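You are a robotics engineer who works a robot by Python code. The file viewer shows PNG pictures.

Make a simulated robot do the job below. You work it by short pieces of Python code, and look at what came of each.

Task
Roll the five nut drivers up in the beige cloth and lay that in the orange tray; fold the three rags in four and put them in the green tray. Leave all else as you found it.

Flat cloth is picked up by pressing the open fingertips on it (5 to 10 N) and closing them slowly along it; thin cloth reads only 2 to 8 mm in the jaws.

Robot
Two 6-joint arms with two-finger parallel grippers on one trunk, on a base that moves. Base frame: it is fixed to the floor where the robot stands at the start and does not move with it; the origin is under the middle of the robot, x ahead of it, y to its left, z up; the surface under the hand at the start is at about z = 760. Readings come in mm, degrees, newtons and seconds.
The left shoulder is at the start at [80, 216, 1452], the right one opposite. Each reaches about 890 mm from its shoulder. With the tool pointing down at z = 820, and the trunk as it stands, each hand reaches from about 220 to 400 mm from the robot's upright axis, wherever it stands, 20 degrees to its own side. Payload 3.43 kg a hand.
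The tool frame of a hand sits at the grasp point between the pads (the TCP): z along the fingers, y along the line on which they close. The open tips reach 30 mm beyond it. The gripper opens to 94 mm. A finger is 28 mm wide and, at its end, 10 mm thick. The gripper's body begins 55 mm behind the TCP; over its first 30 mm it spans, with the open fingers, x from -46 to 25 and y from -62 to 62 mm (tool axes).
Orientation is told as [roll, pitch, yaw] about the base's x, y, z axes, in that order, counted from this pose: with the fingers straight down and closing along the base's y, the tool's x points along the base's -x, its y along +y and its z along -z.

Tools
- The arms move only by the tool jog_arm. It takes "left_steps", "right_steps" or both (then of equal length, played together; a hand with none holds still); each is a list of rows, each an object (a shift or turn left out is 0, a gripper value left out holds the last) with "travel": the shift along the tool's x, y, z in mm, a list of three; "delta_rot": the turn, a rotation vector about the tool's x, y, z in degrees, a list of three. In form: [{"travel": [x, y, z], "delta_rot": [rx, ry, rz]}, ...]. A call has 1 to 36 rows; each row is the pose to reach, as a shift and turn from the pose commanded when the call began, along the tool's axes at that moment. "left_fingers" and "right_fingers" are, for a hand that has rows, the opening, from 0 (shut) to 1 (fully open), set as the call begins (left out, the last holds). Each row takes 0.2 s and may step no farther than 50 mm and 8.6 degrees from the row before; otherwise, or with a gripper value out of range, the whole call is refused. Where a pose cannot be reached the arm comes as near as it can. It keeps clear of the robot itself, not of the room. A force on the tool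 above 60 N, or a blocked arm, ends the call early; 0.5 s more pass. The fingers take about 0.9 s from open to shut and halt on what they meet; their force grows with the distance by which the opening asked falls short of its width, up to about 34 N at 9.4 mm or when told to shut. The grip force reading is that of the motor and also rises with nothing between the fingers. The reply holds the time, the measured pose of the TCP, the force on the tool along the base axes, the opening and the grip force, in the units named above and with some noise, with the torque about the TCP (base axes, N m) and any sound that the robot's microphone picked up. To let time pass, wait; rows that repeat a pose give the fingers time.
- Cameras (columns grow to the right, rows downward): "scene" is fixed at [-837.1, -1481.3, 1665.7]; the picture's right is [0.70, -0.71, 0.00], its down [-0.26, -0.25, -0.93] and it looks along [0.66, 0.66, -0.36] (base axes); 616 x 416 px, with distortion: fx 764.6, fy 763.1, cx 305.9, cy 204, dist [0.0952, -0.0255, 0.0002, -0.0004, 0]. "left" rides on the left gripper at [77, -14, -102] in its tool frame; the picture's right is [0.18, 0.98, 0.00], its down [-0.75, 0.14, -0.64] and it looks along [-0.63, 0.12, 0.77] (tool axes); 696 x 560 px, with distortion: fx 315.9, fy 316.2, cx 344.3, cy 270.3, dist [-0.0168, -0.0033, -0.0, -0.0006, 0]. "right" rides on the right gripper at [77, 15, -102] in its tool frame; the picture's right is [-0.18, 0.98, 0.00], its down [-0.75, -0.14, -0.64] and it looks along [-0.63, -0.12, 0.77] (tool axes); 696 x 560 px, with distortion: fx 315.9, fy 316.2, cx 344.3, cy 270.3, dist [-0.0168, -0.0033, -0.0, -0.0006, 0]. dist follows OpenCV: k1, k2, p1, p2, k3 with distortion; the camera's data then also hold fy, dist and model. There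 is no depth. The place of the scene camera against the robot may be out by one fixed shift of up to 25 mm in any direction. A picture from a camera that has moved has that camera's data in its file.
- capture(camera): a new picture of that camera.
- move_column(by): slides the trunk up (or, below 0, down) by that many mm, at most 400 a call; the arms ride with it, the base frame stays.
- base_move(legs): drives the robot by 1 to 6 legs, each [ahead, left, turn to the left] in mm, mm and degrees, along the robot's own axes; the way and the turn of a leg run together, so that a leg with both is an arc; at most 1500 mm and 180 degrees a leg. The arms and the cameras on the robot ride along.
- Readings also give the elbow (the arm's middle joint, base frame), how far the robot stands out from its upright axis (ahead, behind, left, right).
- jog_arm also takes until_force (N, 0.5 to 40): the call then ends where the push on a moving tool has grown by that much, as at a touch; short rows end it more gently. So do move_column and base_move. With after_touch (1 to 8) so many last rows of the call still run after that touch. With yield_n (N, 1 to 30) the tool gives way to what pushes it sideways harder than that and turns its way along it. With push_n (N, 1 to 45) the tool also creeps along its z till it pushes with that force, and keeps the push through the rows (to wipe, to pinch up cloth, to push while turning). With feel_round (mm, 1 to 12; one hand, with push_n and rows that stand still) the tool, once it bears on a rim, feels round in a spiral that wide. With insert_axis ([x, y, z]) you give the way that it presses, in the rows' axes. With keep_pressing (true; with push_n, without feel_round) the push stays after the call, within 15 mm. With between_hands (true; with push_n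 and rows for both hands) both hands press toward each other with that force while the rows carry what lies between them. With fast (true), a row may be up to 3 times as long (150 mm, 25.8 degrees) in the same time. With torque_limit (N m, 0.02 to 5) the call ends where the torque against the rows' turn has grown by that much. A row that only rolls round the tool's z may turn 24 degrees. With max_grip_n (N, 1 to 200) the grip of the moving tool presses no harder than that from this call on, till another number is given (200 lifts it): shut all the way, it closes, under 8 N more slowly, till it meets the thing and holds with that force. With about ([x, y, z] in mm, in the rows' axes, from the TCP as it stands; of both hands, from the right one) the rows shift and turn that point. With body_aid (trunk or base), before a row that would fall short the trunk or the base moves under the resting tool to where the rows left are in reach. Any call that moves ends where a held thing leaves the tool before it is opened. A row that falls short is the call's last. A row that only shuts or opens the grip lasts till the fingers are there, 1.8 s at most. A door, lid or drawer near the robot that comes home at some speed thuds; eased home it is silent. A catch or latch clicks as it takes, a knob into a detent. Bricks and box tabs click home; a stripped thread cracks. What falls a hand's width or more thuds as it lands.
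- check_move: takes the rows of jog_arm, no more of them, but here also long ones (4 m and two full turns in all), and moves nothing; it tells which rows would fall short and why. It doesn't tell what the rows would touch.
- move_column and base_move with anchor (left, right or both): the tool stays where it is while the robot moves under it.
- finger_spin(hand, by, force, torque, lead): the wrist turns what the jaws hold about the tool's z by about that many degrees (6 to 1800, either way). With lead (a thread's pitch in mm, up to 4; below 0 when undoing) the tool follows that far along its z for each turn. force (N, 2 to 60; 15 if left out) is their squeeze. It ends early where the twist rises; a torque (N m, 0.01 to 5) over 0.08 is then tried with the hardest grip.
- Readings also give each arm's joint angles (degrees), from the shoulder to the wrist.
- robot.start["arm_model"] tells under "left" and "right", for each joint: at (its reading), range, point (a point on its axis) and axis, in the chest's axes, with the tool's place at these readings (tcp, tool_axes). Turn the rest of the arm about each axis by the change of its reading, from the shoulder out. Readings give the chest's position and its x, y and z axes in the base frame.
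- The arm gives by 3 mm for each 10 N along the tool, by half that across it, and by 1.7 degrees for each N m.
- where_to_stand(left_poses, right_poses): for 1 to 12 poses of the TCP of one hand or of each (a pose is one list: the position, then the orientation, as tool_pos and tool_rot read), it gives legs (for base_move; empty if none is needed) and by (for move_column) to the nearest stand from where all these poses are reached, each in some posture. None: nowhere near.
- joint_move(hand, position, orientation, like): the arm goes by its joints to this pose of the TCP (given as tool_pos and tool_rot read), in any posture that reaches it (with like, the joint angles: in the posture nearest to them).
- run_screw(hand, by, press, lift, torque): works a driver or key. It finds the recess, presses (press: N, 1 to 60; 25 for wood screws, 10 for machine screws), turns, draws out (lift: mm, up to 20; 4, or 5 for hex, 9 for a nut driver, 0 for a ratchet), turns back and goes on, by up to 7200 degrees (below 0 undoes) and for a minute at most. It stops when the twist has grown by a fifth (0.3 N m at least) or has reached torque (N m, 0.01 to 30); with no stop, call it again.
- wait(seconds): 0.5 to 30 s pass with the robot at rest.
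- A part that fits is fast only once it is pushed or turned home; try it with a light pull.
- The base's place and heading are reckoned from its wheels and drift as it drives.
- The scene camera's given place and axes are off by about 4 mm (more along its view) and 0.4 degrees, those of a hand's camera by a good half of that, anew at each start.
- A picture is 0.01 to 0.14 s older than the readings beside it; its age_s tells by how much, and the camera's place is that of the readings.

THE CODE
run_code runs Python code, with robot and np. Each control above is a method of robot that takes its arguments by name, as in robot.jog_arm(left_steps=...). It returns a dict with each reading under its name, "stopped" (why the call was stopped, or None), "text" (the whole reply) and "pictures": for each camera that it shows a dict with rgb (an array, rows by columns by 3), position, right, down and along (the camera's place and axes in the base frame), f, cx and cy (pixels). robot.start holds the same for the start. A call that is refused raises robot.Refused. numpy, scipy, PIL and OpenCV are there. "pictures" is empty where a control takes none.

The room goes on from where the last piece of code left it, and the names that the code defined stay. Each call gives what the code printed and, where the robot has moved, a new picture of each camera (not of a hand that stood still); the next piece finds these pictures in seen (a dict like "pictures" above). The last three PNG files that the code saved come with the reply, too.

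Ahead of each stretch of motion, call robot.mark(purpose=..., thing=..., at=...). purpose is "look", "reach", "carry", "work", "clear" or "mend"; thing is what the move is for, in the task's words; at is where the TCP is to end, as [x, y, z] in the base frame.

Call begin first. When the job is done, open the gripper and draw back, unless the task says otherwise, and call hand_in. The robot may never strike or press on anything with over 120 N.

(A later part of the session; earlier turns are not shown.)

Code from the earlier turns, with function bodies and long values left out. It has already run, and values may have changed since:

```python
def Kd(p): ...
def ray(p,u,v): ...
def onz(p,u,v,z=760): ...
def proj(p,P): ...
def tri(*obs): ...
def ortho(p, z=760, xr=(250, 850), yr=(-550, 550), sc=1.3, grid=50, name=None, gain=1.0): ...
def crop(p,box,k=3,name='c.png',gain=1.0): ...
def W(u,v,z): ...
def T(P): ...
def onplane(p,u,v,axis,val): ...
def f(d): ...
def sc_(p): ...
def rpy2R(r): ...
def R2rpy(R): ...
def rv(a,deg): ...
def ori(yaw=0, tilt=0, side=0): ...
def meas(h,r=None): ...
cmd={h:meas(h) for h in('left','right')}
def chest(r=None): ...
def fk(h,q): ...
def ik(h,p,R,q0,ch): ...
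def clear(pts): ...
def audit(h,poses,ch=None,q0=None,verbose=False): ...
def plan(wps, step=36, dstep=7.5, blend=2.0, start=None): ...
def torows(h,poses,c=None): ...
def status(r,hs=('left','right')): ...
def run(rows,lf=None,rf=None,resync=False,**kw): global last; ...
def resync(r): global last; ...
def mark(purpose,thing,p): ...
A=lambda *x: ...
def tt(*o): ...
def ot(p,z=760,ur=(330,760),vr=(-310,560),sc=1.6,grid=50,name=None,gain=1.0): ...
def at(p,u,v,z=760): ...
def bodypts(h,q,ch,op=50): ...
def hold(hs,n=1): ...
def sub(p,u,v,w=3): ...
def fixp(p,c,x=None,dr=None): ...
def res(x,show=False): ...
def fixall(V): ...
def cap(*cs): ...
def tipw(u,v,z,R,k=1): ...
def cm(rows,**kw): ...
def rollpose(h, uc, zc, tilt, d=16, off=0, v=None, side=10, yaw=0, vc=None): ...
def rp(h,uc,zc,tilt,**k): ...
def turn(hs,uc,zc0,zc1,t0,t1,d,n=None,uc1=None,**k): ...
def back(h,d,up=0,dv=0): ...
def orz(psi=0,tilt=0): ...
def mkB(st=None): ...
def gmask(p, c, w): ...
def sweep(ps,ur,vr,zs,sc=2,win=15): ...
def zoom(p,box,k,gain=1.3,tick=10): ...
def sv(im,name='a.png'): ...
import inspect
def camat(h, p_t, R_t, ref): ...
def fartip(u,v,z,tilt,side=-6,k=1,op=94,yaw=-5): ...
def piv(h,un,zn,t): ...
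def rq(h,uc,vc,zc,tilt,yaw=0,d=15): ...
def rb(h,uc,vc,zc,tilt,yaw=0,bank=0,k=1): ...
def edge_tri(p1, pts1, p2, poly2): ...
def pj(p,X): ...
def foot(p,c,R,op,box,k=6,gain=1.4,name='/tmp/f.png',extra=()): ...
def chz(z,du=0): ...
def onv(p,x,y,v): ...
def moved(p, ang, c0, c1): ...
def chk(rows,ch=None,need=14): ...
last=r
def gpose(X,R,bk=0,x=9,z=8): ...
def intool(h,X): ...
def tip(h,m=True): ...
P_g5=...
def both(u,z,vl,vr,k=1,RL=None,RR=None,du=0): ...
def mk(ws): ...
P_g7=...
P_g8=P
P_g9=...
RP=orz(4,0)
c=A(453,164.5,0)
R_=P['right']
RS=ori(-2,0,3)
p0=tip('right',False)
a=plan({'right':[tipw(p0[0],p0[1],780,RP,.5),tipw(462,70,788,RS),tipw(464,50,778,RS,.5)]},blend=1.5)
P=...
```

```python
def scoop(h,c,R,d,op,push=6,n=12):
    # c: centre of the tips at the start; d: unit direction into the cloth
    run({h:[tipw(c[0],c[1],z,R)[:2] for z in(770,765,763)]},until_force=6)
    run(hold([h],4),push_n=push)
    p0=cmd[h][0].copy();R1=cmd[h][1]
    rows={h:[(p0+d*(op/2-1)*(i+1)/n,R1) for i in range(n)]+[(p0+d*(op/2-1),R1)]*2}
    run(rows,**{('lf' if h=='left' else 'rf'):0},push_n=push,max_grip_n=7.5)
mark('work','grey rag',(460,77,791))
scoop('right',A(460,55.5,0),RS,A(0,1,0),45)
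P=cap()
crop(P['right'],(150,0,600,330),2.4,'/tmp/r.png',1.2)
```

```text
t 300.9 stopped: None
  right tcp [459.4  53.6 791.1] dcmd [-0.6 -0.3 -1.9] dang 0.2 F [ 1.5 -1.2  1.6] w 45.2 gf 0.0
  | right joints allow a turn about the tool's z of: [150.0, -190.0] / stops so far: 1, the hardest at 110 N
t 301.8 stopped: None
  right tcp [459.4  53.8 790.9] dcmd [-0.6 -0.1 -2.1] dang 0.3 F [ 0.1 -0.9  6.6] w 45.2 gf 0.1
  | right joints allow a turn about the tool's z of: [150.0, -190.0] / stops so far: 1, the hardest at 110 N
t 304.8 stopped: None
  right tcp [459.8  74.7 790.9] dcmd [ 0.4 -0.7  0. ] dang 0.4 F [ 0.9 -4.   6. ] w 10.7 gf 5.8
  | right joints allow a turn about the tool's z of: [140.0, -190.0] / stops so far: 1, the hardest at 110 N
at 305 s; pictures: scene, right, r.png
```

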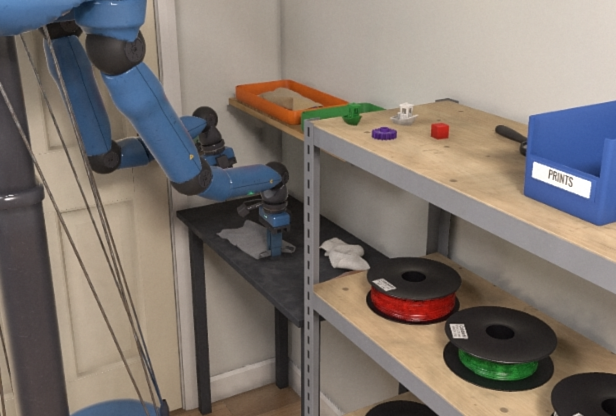

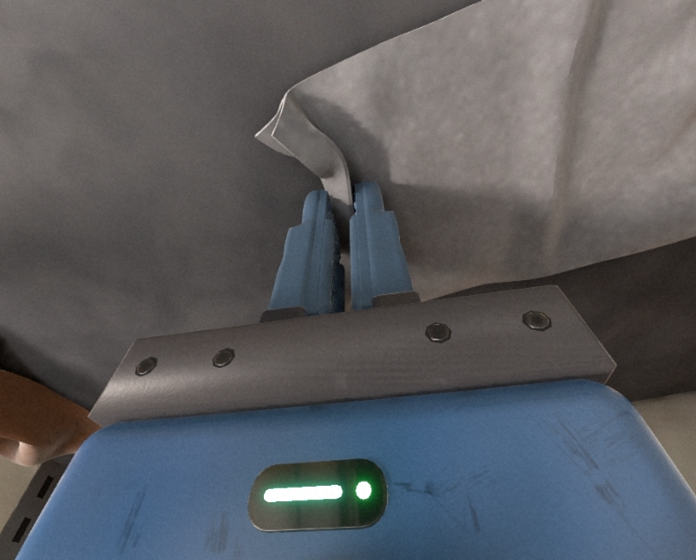

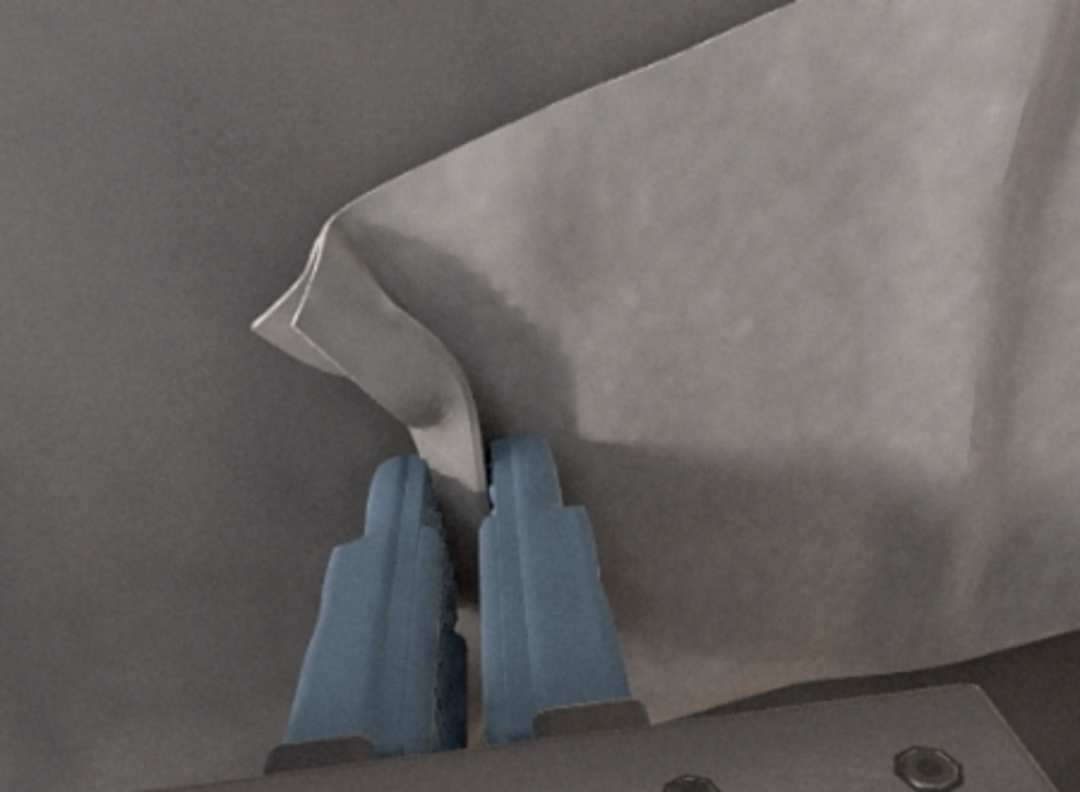

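```python
run(hold(['right'],5),rf=0,push_n=6,max_grip_n=30)
p0=tip('right',False)
wp={'right':[tipw(460,p0[1]+6,800,ori(-4,2,0),.6),tipw(452,125,900,ori(-22,18,0)),tipw(430,140,990,ori(-65,40,0)),tipw(412,135,1012,ori(-90,48,0))],
    'left':[cmd['left'],tipw(450,370,862,ori(-90,12,-15)),tipw(455,385,862,ori(-90,12,-20)),tipw(455,385,862,ori(-90,12,-20))]}
rows=plan(wp,step=34,dstep=8,blend=2)
if last['right_grip_width']>2.5 and chk(rows) and cm(rows):
    mark('work','grey rag',rows['right'][-1][0])
    run(rows)
    P=cap();P_g10=P
    sv(zoom(P['scene'],(170,120,330,290),6,1.3),'/tmp/s.png');crop(P['left'],(0,0,696,460),1.6,'/tmp/l.png',1.3);crop(P['right'],(0,0,696,460),1.6,'/tmp/r.png',1.3)
```

```text
t 306.2 stopped: None
  right tcp [460.3  74.9 791. ] dcmd [0.5 0.2 0.1] dang 0.4 F [ 1.  -4.4  7.7] w 4.6 gf 34.1
  | right joints allow a turn about the tool's z of: [140.0, -190.0] / stops so far: 1, the hardest at 110 N
right rows 17 ikerr 0.0 limit margin(deg,joint,row) ((22.9), 5, 6) maxdq 8 {'shelf': 49} qend [-49.4   2.7   0.  117.7 -34.3 -85.4 130.9]
left rows 17 ikerr 0.0 limit margin(deg,joint,row) ((17.8), 5, 16) maxdq 3 {'lwall': 9, 'handle': 7} qend [  22.4   11.6    0.    89.5   23.2  -97.2 -110.5]
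at 306 s; pictures: scene, right
```

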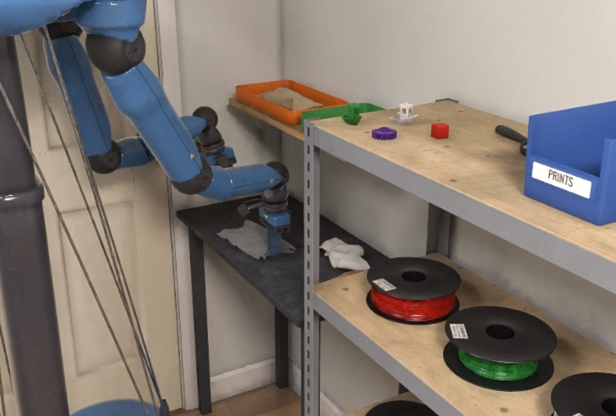

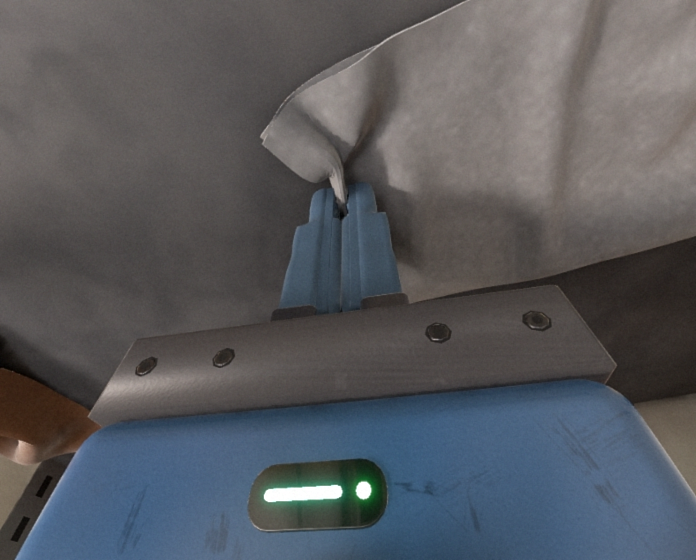

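```python
wp={'right':[tipw(460,p0[1]+6,800,ori(-4,2,0),.6),tipw(452,120,900,ori(-22,18,0)),tipw(430,130,990,ori(-65,40,0)),tipw(412,125,1012,ori(-90,48,0))]}
rows=plan(wp,step=34,dstep=8,blend=2)
if chk(rows) and cm(rows):
    mark('work','grey rag',rows['right'][-1][0])
    run(rows)
    P=cap();P_g10=P
    sv(zoom(P['scene'],(170,120,330,290),6,1.3),'/tmp/s.png');crop(P['left'],(0,0,696,460),1.6,'/tmp/l.png',1.3);crop(P['right'],(0,0,696,460),1.6,'/tmp/r.png',1.3)
```

```text
right rows 17 ikerr 0.0 limit margin(deg,joint,row) ((22.8), 5, 6) maxdq 8 {'shelf': 49} qend [-48.3   1.6   0.  119.  -33.7 -85.1 130. ]
every row is in reach
t 310.0 stopped: None
  right tcp [ 389.   124.6 1029.1] dcmd [-0.7 -0.4 -3. ] dang 0.2 F [ 0.9 -0.6  0.5] w 4.3 gf 34.3
  | right joints allow a turn about the tool's z of: [40.0, -300.0] / stops so far: 1, the hardest at 110 N
at 310 s; pictures: scene, right, s.png, l.png, r.png
```

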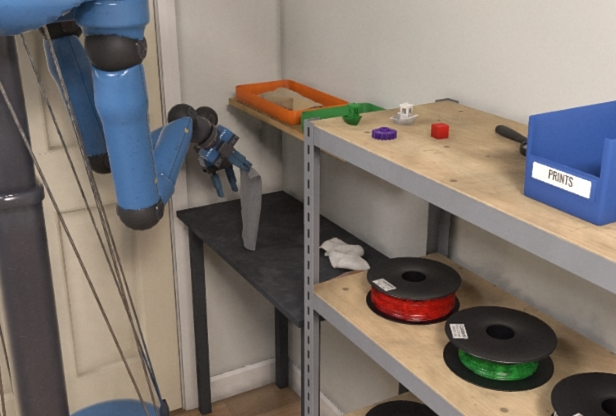

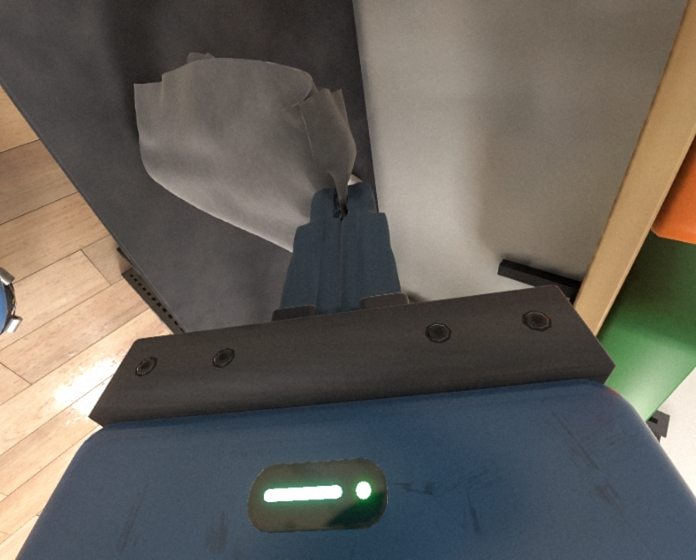

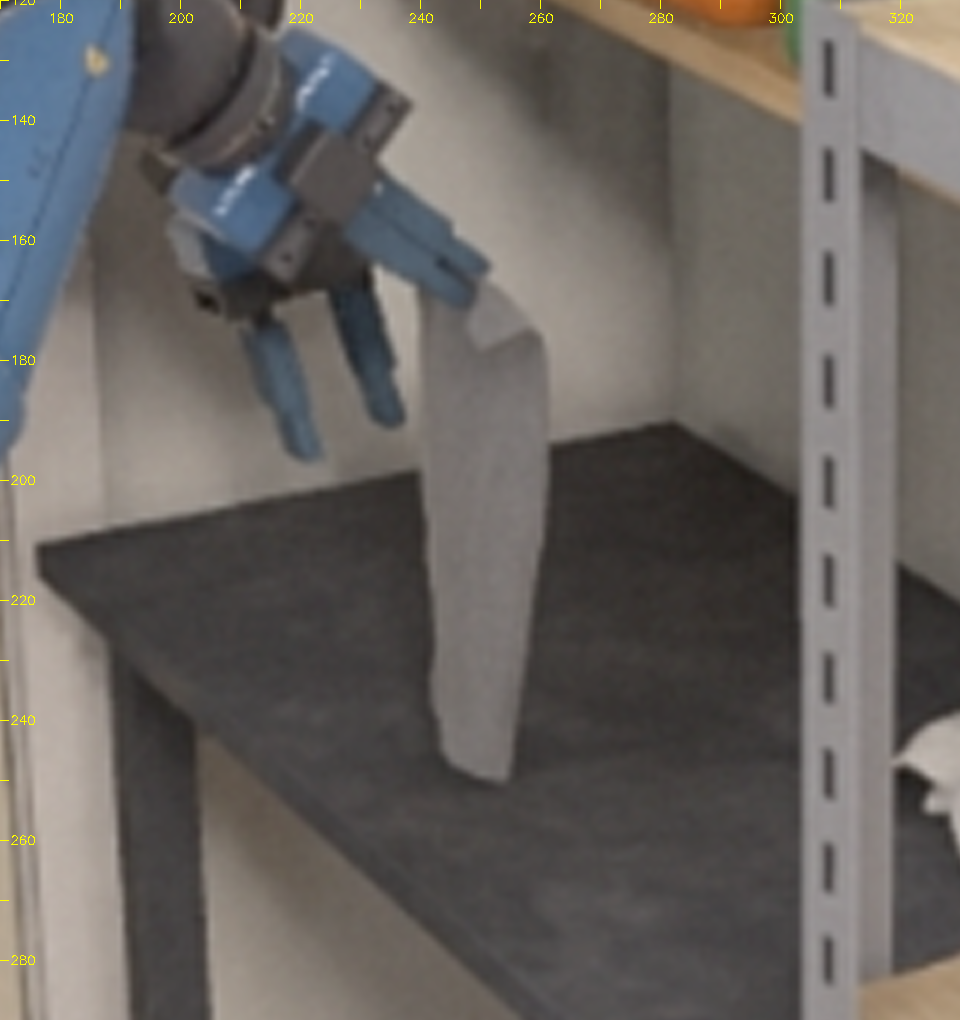

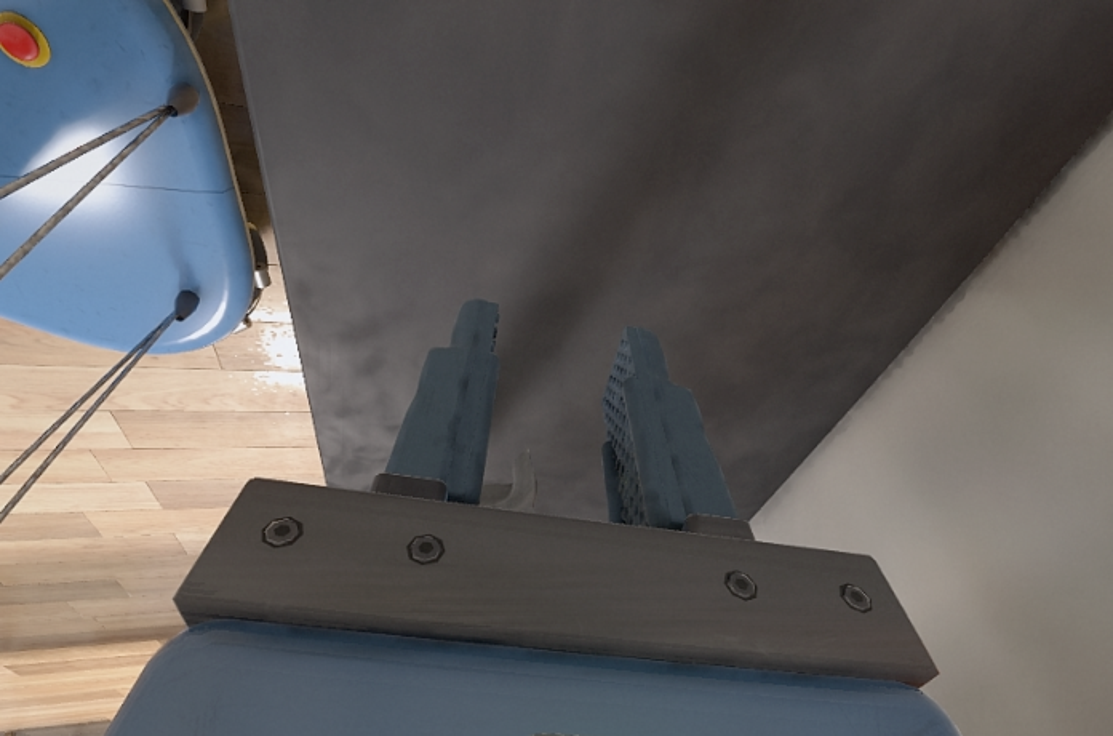

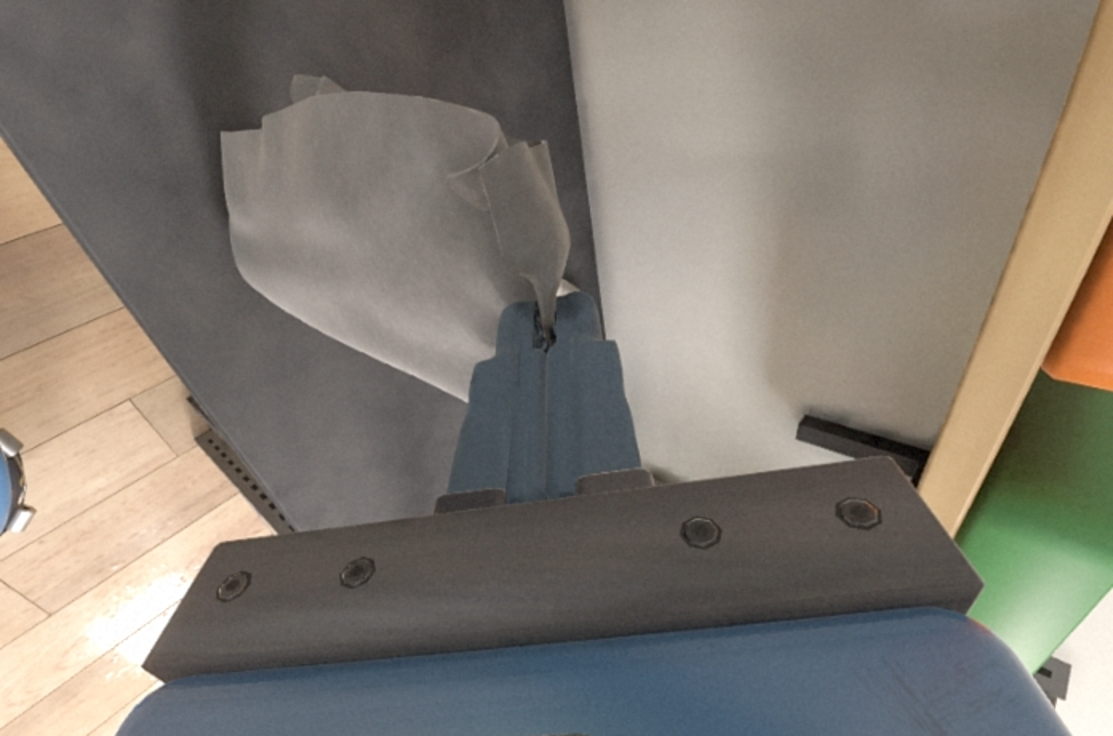

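```python
R2=ori(-90,48,0)
rows=plan({'right':[tipw(418,125,993,R2,.6),tipw(456,125,966,R2,.6),tipw(512,125,922,R2,.6),tipw(560,125,886,R2,.6),tipw(580,125,870,R2,.6)]},blend=2)
if chk(rows) and cm(rows):
    run(rows)
    P=cap();P_g11=P
    sv(zoom(P['scene'],(200,170,330,290),7,1.3),'/tmp/s.png');crop(P['left'],(150,150,550,350),2.8,'/tmp/l.png',1.5);crop(P['right'],(0,0,696,460),1.6,'/tmp/r.png',1.3)
```

```text
right rows 13 ikerr 0.0 limit margin(deg,joint,row) ((28.6), 3, 0) maxdq 6 {} qend [-32.8  18.6   0.   70.6 -31.2 -50.5 134.2]
every row is in reach
t 316.2 stopped: None
  right tcp [557.1 124.4 887.4] dcmd [-0.6 -0.6 -2.7] dang 0.2 F [ 1.4 -0.9  1.7] w 4.3 gf 33.9
  | right joints allow a turn about the tool's z of: [30.0, -300.0] / stops so far: 1, the hardest at 110 N
at 316 s; pictures: scene, right, s.png, l.png, r.png
```

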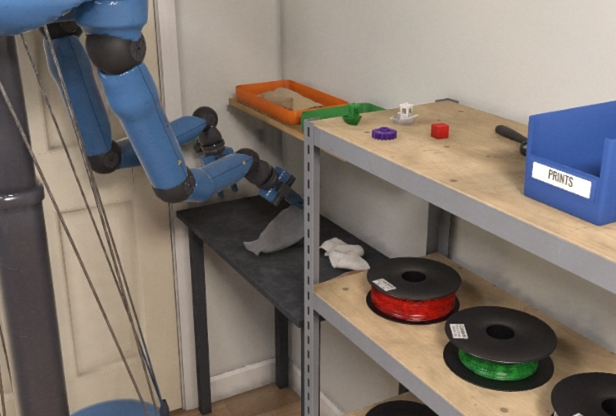

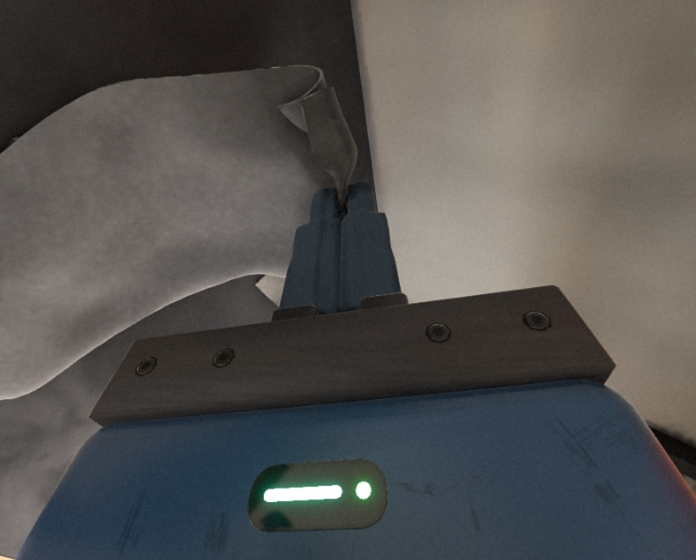

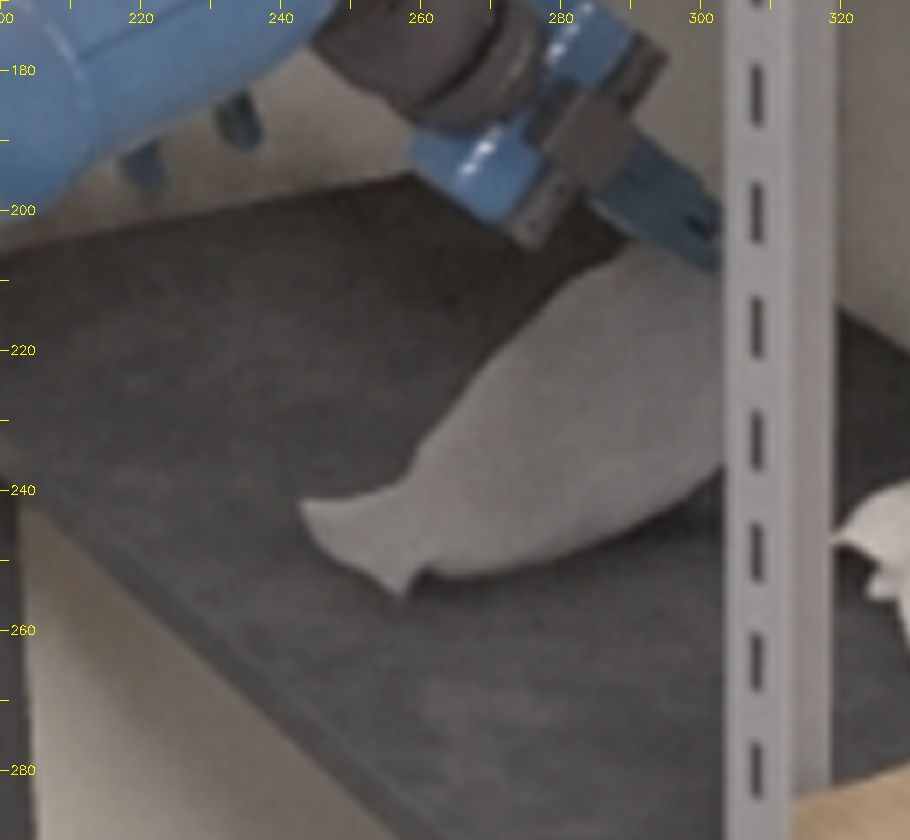

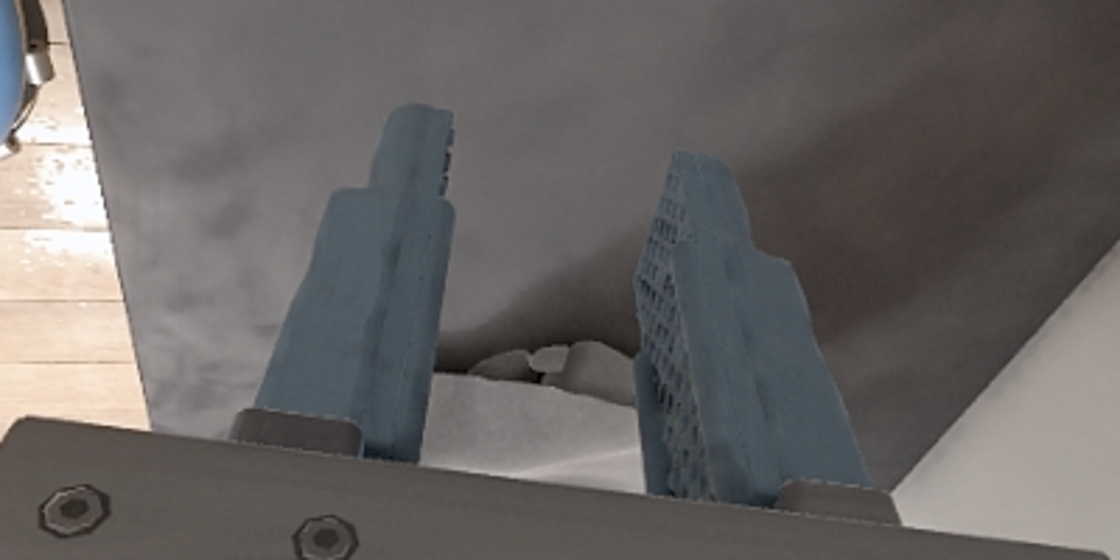

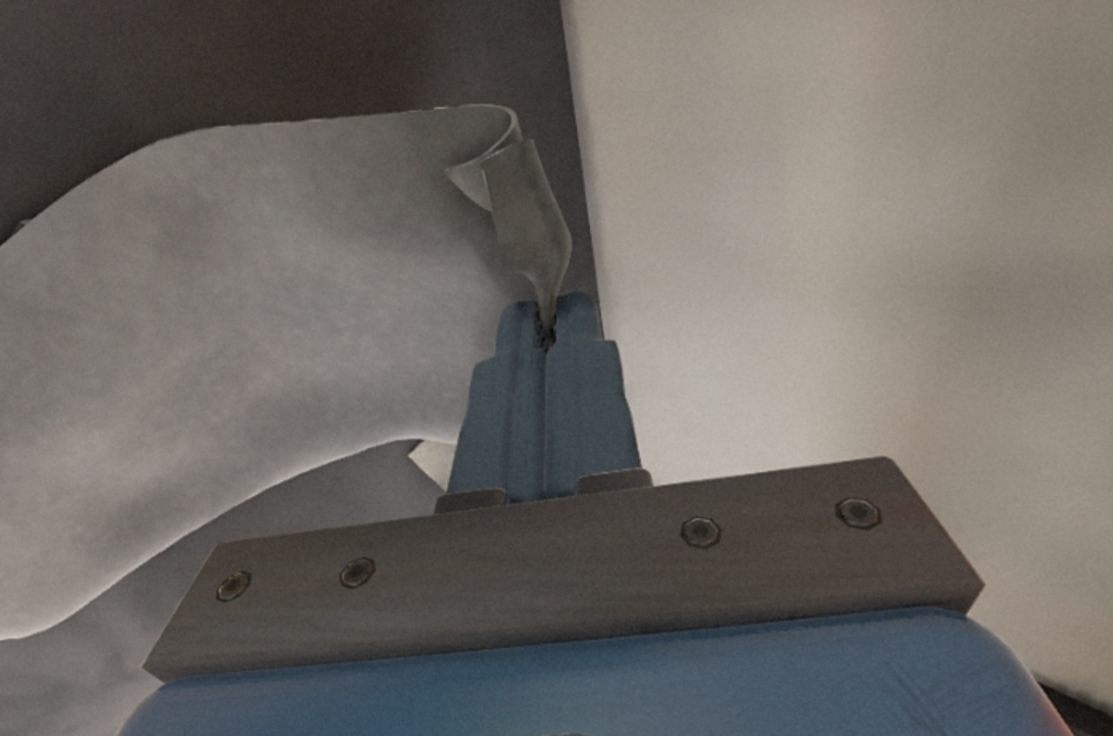

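```python
sv(zoom(P['left'],(290,250,400,335),9,1.9),'/tmp/l.png')
S=P['scene']
print([at(S,*q,761) for q in[(243,241.5),(257,255.3),(248,249),(258,238.5),(262,252)]])
print([at(P['left'],*q,764) for q in[(318,284),(338,275),(360,272),(377,280)]],[at(P['left'],*q,770) for q in[(308,283),(345,288),(377,295)]])
sv(zoom(P_g10['right'],(120,30,370,270),4,1.5),'/tmp/r.png')
```

```text
[array([373.6, 175.6, 761. ]), array([365.6,  72.5, 761. ]), array([362.9, 122.2, 761. ]), array([419.9, 172.9, 761. ]), array([387.2,  84.7, 761. ])]
[array([465.2, 160.6, 764. ]), array([485.2, 175.3, 764. ]), array([509.1, 179.6, 764. ]), array([532.7, 165.2, 764. ])] [array([452.6, 170.3, 770. ]), array([494.9, 159.8, 770. ]), array([536.9, 144.5, 770. ])]
at 316 s; pictures: l.png, r.png
```

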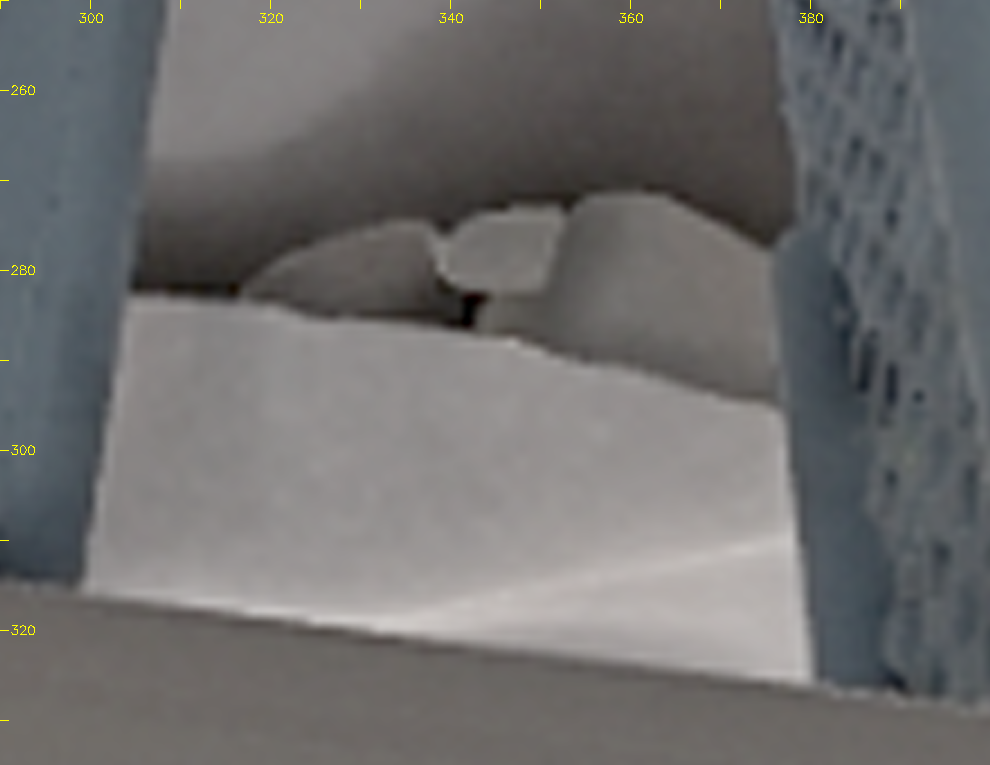

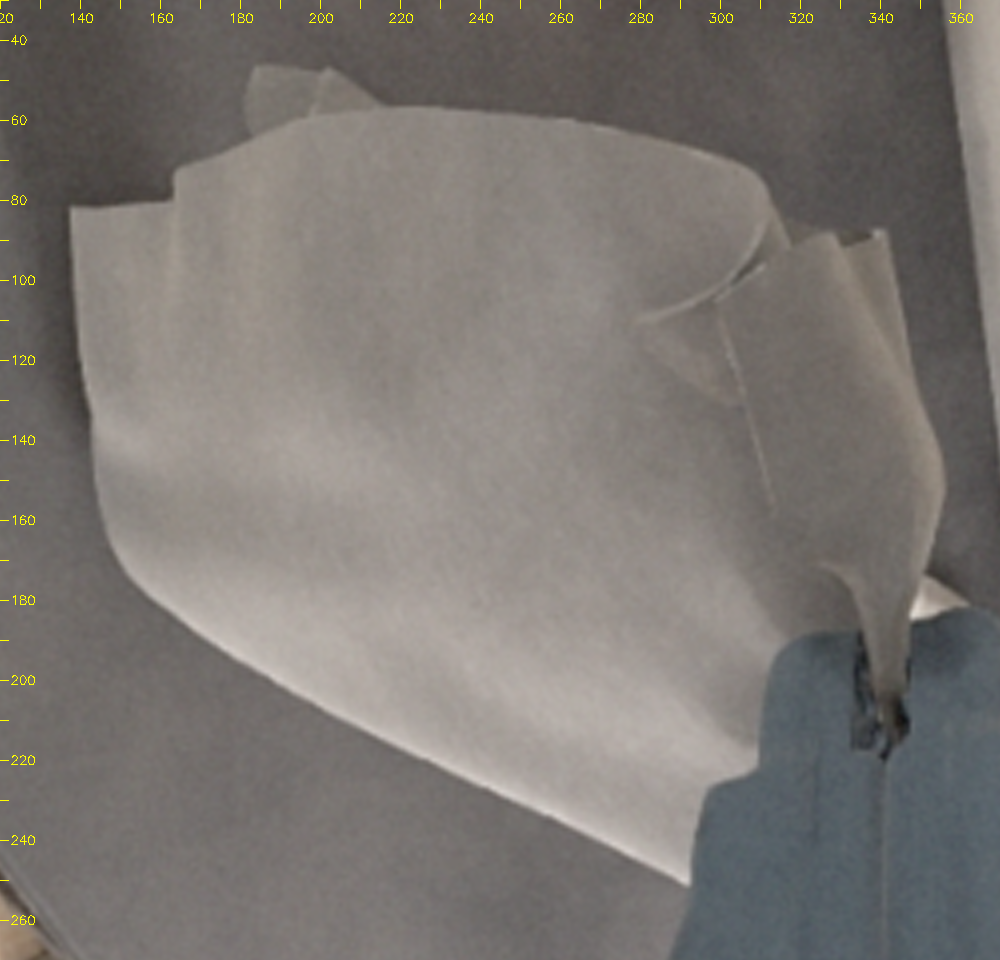

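```python
Rq,Sq=P_g10['right'],P_g10['scene']
for a in[(137,82),(147,170),(163,72),(183,46)]:
    print(a,[ (b,)+tt((Rq,*a),(Sq,*b)) for b in[(243.5,247),(254.5,250.3)]])
print('now',tt((P['right'],0,399),(S,262,252)))
print('tip proj',pj(S,tip('right')),pj(Sq,A(411.3,124.6,1009)))
print('table edge',[at(S,*q,760) for q in[(202,237),(230,259),(255,279)]])
crop(S,(190,190,330,290),7,'/tmp/s.png',1.5)
```

```text
(137, 82) [((243.5, 247), array([408.4, 191.6, 739.4]), [33.0, 8.8]), ((254.5, 250.3), array([427.2, 187. , 721.2]), [14.5, 4.1])]
(147, 170) [((243.5, 247), array([374. , 127.8, 769.9]), [27.0, 7.6]), ((254.5, 250.3), array([390. , 119.6, 754.6]), [9.5, 2.9])]
(163, 72) [((243.5, 247), array([421.3, 195.4, 742. ]), [46.1, 12.7]), ((254.5, 250.3), array([441.7, 191.7, 722.4]), [28.1, 8.3])]
(183, 46) [((243.5, 247), array([438.4, 211.1, 740.1]), [58.3, 16.3]), ((254.5, 250.3), array([461. , 209. , 718.6]), [40.2, 12.2])]
now (array([399.2,  85.4, 757.4]), [29.4, 3.8])
tip proj [[314.6 199. ]] [[261.3 161. ]]
table edge [array([287.2, 266.3, 760. ]), array([293.1,  90.2, 760. ]), array([297. , -51.1, 760. ])]
at 316 s; pictures: s.png
```

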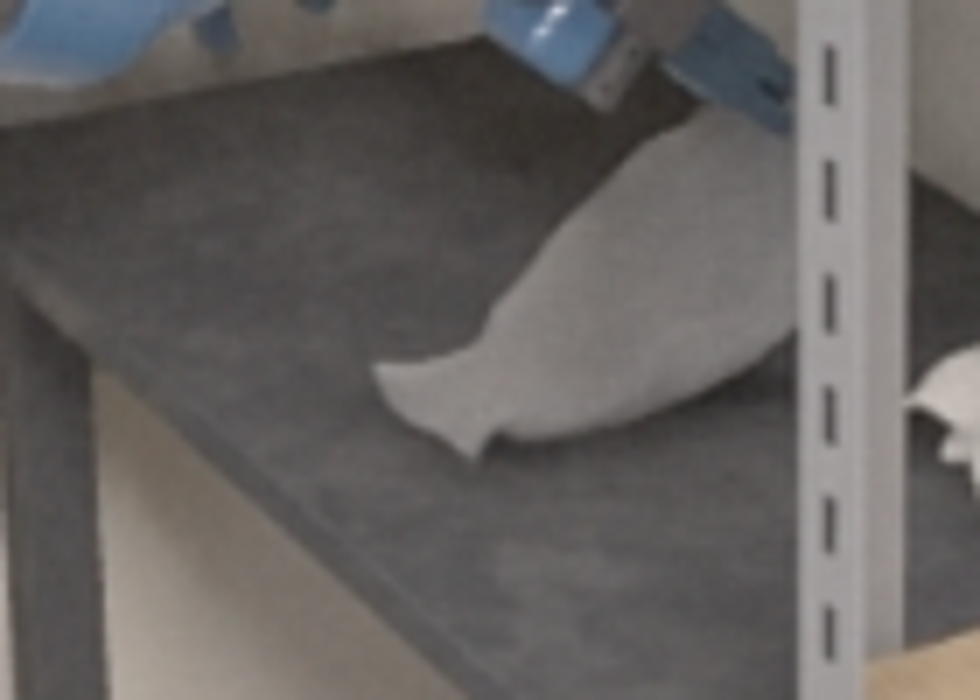

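```python
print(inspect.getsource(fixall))
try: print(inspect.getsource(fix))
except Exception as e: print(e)
print(P_g5['scene']['position'],P_g10['scene']['position'],P['scene']['position'],P_g10['scene']['along'],P_g5['scene']['along'])
print(pj(P_g5['scene'],A(385.5,88,1021.3)),pj(P_g7['scene'],A(456.8,78.9,813.2)),pj(P_g8['scene'],A(422.4,48.2,777.5)),pj(P_g8['scene'],A(403,37,760.5)))
print(tip('right'),meas('right')[0],last['right_tool_pos'])
im=np.hstack([zoom(P_g5['scene'],(200,130,290,210),6),zoom(P_g10['scene'],(200,130,290,210),6)]);sv(im,'/tmp/s.png')
```

```text
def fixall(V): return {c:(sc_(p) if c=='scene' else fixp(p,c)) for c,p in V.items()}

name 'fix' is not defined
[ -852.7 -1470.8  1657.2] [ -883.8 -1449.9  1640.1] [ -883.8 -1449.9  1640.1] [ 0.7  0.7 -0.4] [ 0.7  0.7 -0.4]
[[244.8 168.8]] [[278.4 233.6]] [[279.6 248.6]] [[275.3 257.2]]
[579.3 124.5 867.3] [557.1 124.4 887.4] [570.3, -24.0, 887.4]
at 316 s; pictures: s.png
```

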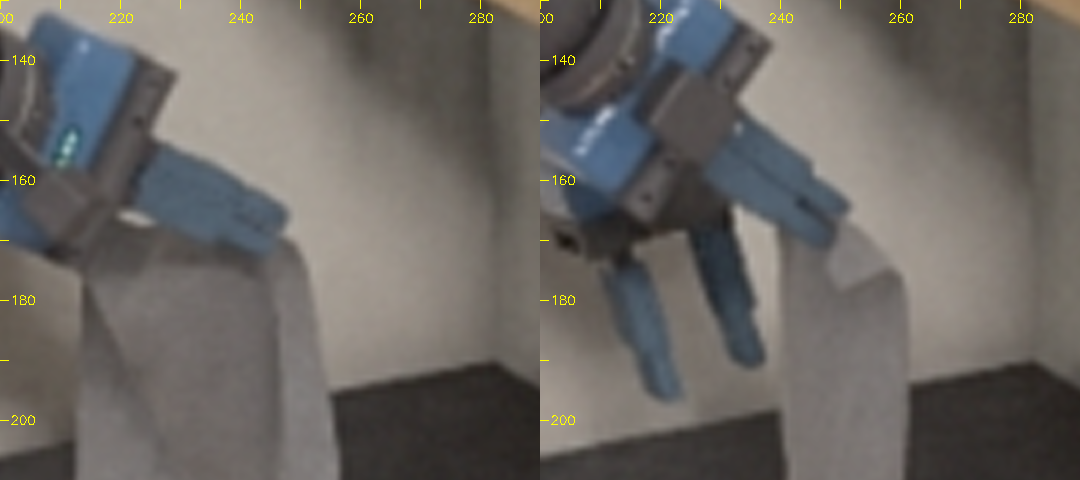

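```python
_SCPOS=np.array(P_g5['scene']['position']).copy()
def sc_(p):
    q=dict(p);q['position']=_SCPOS.copy();return q
for V in (P_g7,P_g8,P_g9,P_g10,P_g11): V['scene']=sc_(V['scene'])
P=P_g11;Sc=P['scene']
print([at(Sc,*q,761) for q in[(243,241.5),(257,255.3),(248,249),(258,238.5),(262,252)]])
Rq,Sq=P_g10['right'],P_g10['scene']
print(tt((Rq,137,82),(Sq,243.5,247)),tt((Rq,147,170),(Sq,254.5,250.3)))
print(tt((P['right'],0,399),(Sc,262,252)))
```

```text
[array([425.6, 198.5, 761. ]), array([417.4,  93.4, 761. ]), array([414.7, 144. , 761. ]), array([472.8, 195.8, 761. ]), array([439.5, 105.9, 761. ])]
(array([425.6, 185.9, 750.3]), [6.0, 1.6]) (array([407.3, 114.6, 765.8]), [14.8, 4.5])
(array([421.5,  86.6, 773.2]), [21.3, 2.7])
at 316 s; pictures: none, as the robot has not moved
```

```python
R3=ori(-90,52,0)
rows=plan({'right':[tipw(655,128,858,R3,.6)]},blend=1.5)
if chk(rows) and cm(rows):
    mark('mend','grey rag',rows['right'][-1][0])
    run(rows)
    P=cap();P_g12=P
    sv(zoom(P['scene'],(220,170,350,290),7,1.4),'/tmp/s.png');crop(P['left'],(250,180,520,350),4,'/tmp/l.png',1.8);crop(P['right'],(0,0,696,460),1.6,'/tmp/r.png',1.5)
```

```text
right rows 5 ikerr 0.0 limit margin(deg,joint,row) ((27.5), 6, 4) maxdq 8 {} qend [-29.3  32.3   0.   44.1 -41.3 -35.4 144.5]
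every row is in reach
t 317.6 stopped: None
  right tcp [631.1 127.8 873.9] dcmd [-0.2 -0.2 -2.6] dang 0.5 F [0.2 1.  0.2] w 4.3 gf 34.3
  | right joints allow a turn about the tool's z of: [20.0, -310.0] / stops so far: 1, the hardest at 110 N
at 318 s; pictures: scene, right, s.png, l.png, r.png
```

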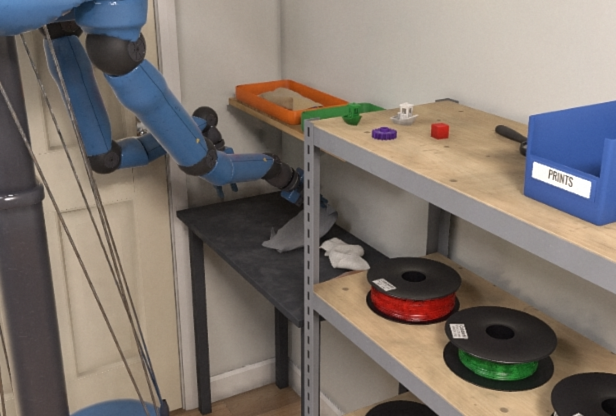

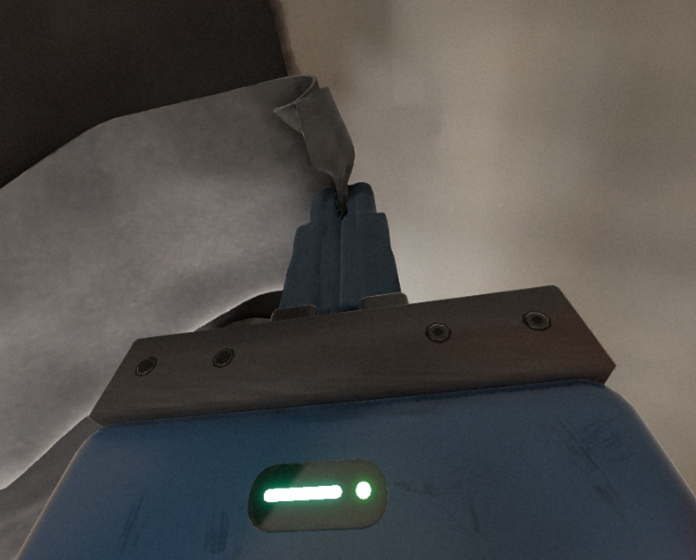

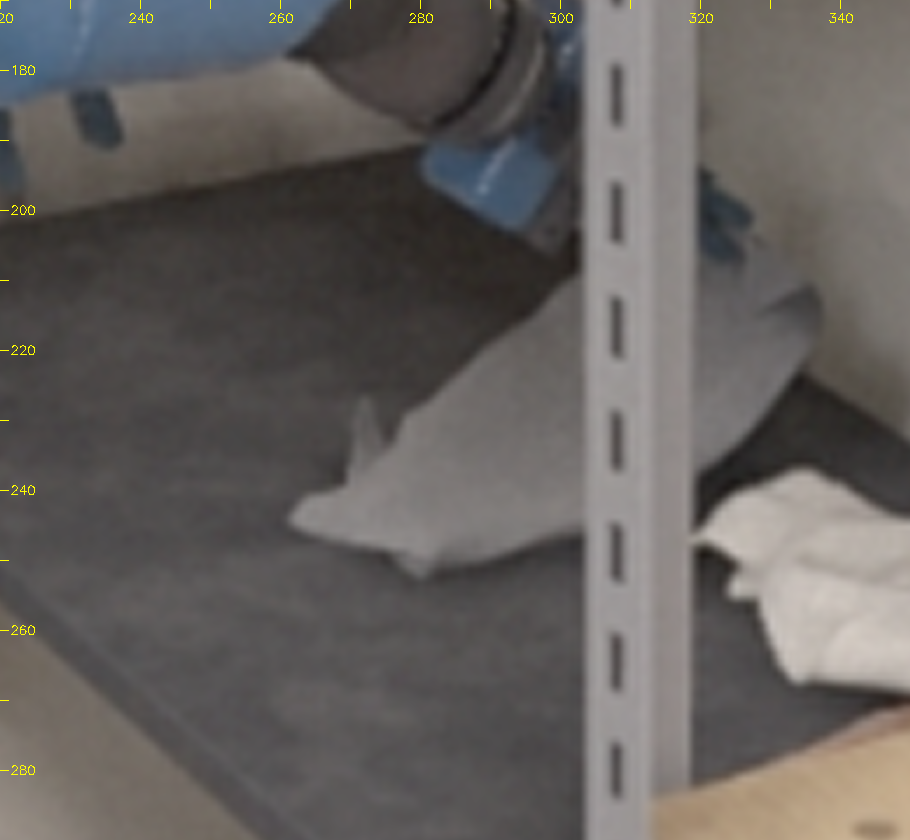

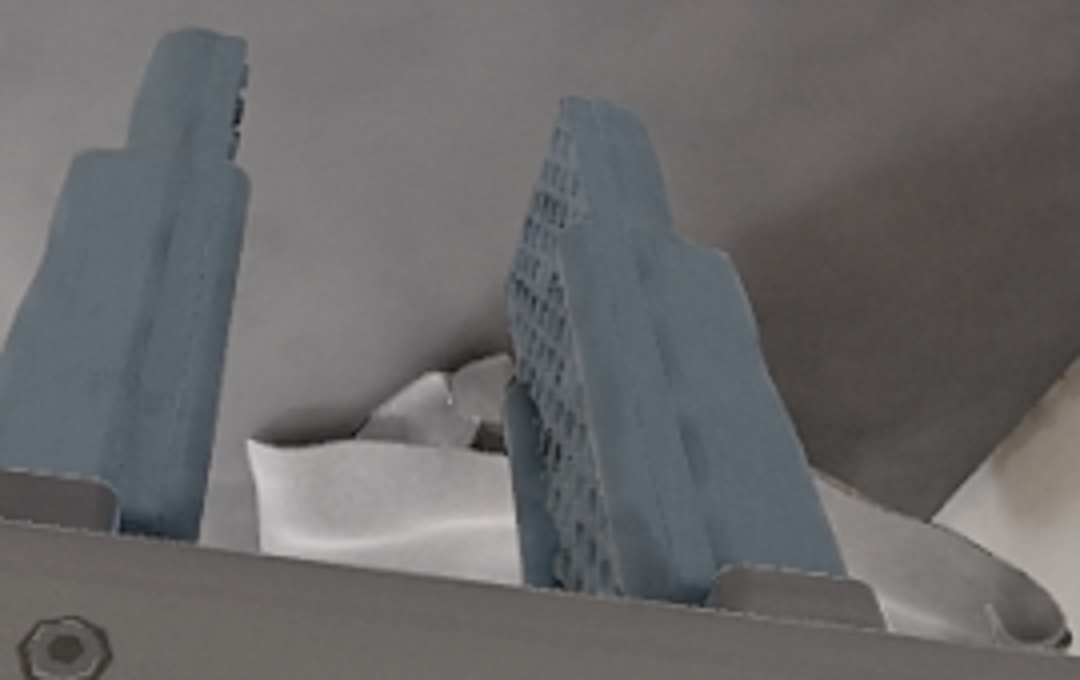

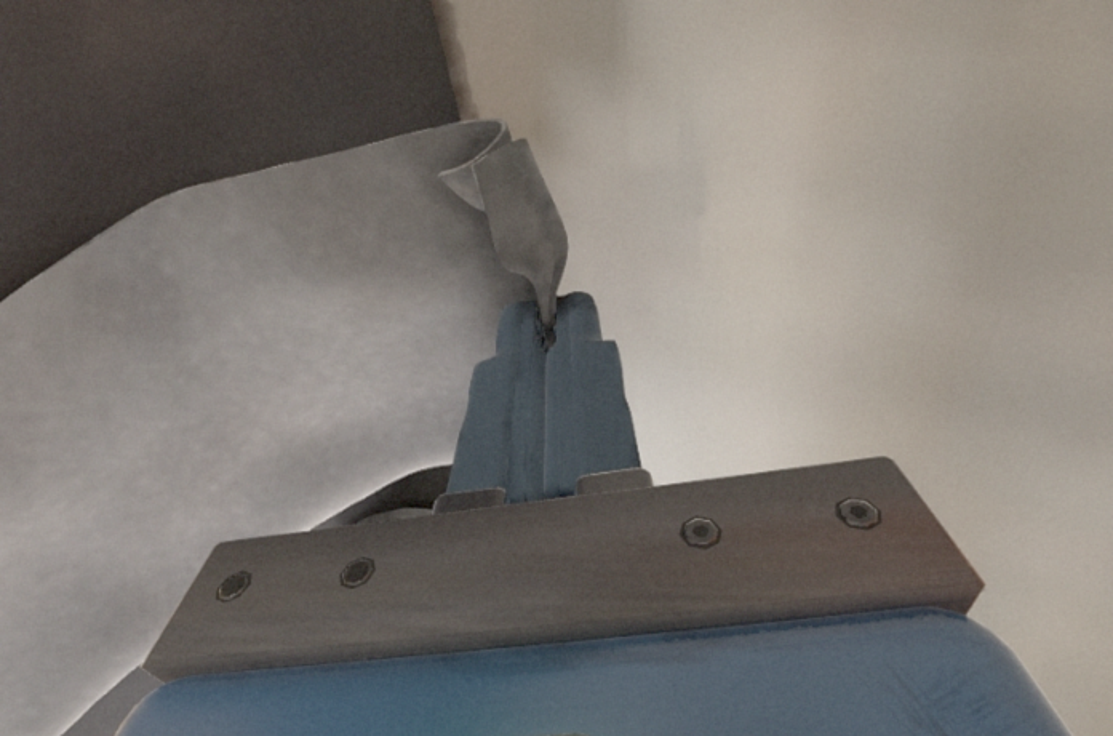

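```python
L_,Sc=P['left'],P['scene']
for a in[(362,273),(376,269),(362,281),(340,289)]: print(a,tt((L_,*a),(Sc,272,227)))
print('upper corner',tt((L_,312,290),(Sc,261.3,244)),'right',at(Sc,280,252.7,761))
rows=plan({'left':[tipw(500,262,822,ori(-90,10,-12))]},blend=1.5)
if chk(rows) and cm(rows):
    mark('mend','grey rag',rows['left'][-1][0])
    run(rows,lf=40)
    P=cap();P_g13=P
    sv(zoom(P['left'],(220,100,520,330),4,1.8),'/tmp/l.png')
```

```text
(362, 273) (array([511.1, 194.2, 784. ]), [8.4, 2.9])
(376, 269) (array([519.9, 202.3, 782.5]), [3.6, 1.2])
(362, 281) (array([509.8, 187.9, 787.9]), [6.3, 2.2])
(340, 289) (array([495.2, 173.6, 791.4]), [13.5, 4.8])
upper corner (array([459.8, 149.8, 764. ]), [0.1, 0.0]) right [480.7  76.1 761. ]
left rows 5 ikerr 0.0 limit margin(deg,joint,row) ((21.8), 5, 0) maxdq 6 {'shelf': 34, 'trays': 59} qend [  1.1  14.6   0.   80.1  12.2 -85.  -91.9]
every row is in reach
t 319.0 stopped: None
  left tcp [495.3 268.2 852.8] dcmd [ 0.4 -0.   1.9] dang 0.5 F [-1.3 -0.2  1.6] w 40.0 gf 0.0
  | left joints allow a turn about the tool's z of: [80.0, -260.0] / stops so far: 1, the hardest at 110 N
at 319 s; pictures: scene, left, l.png
```

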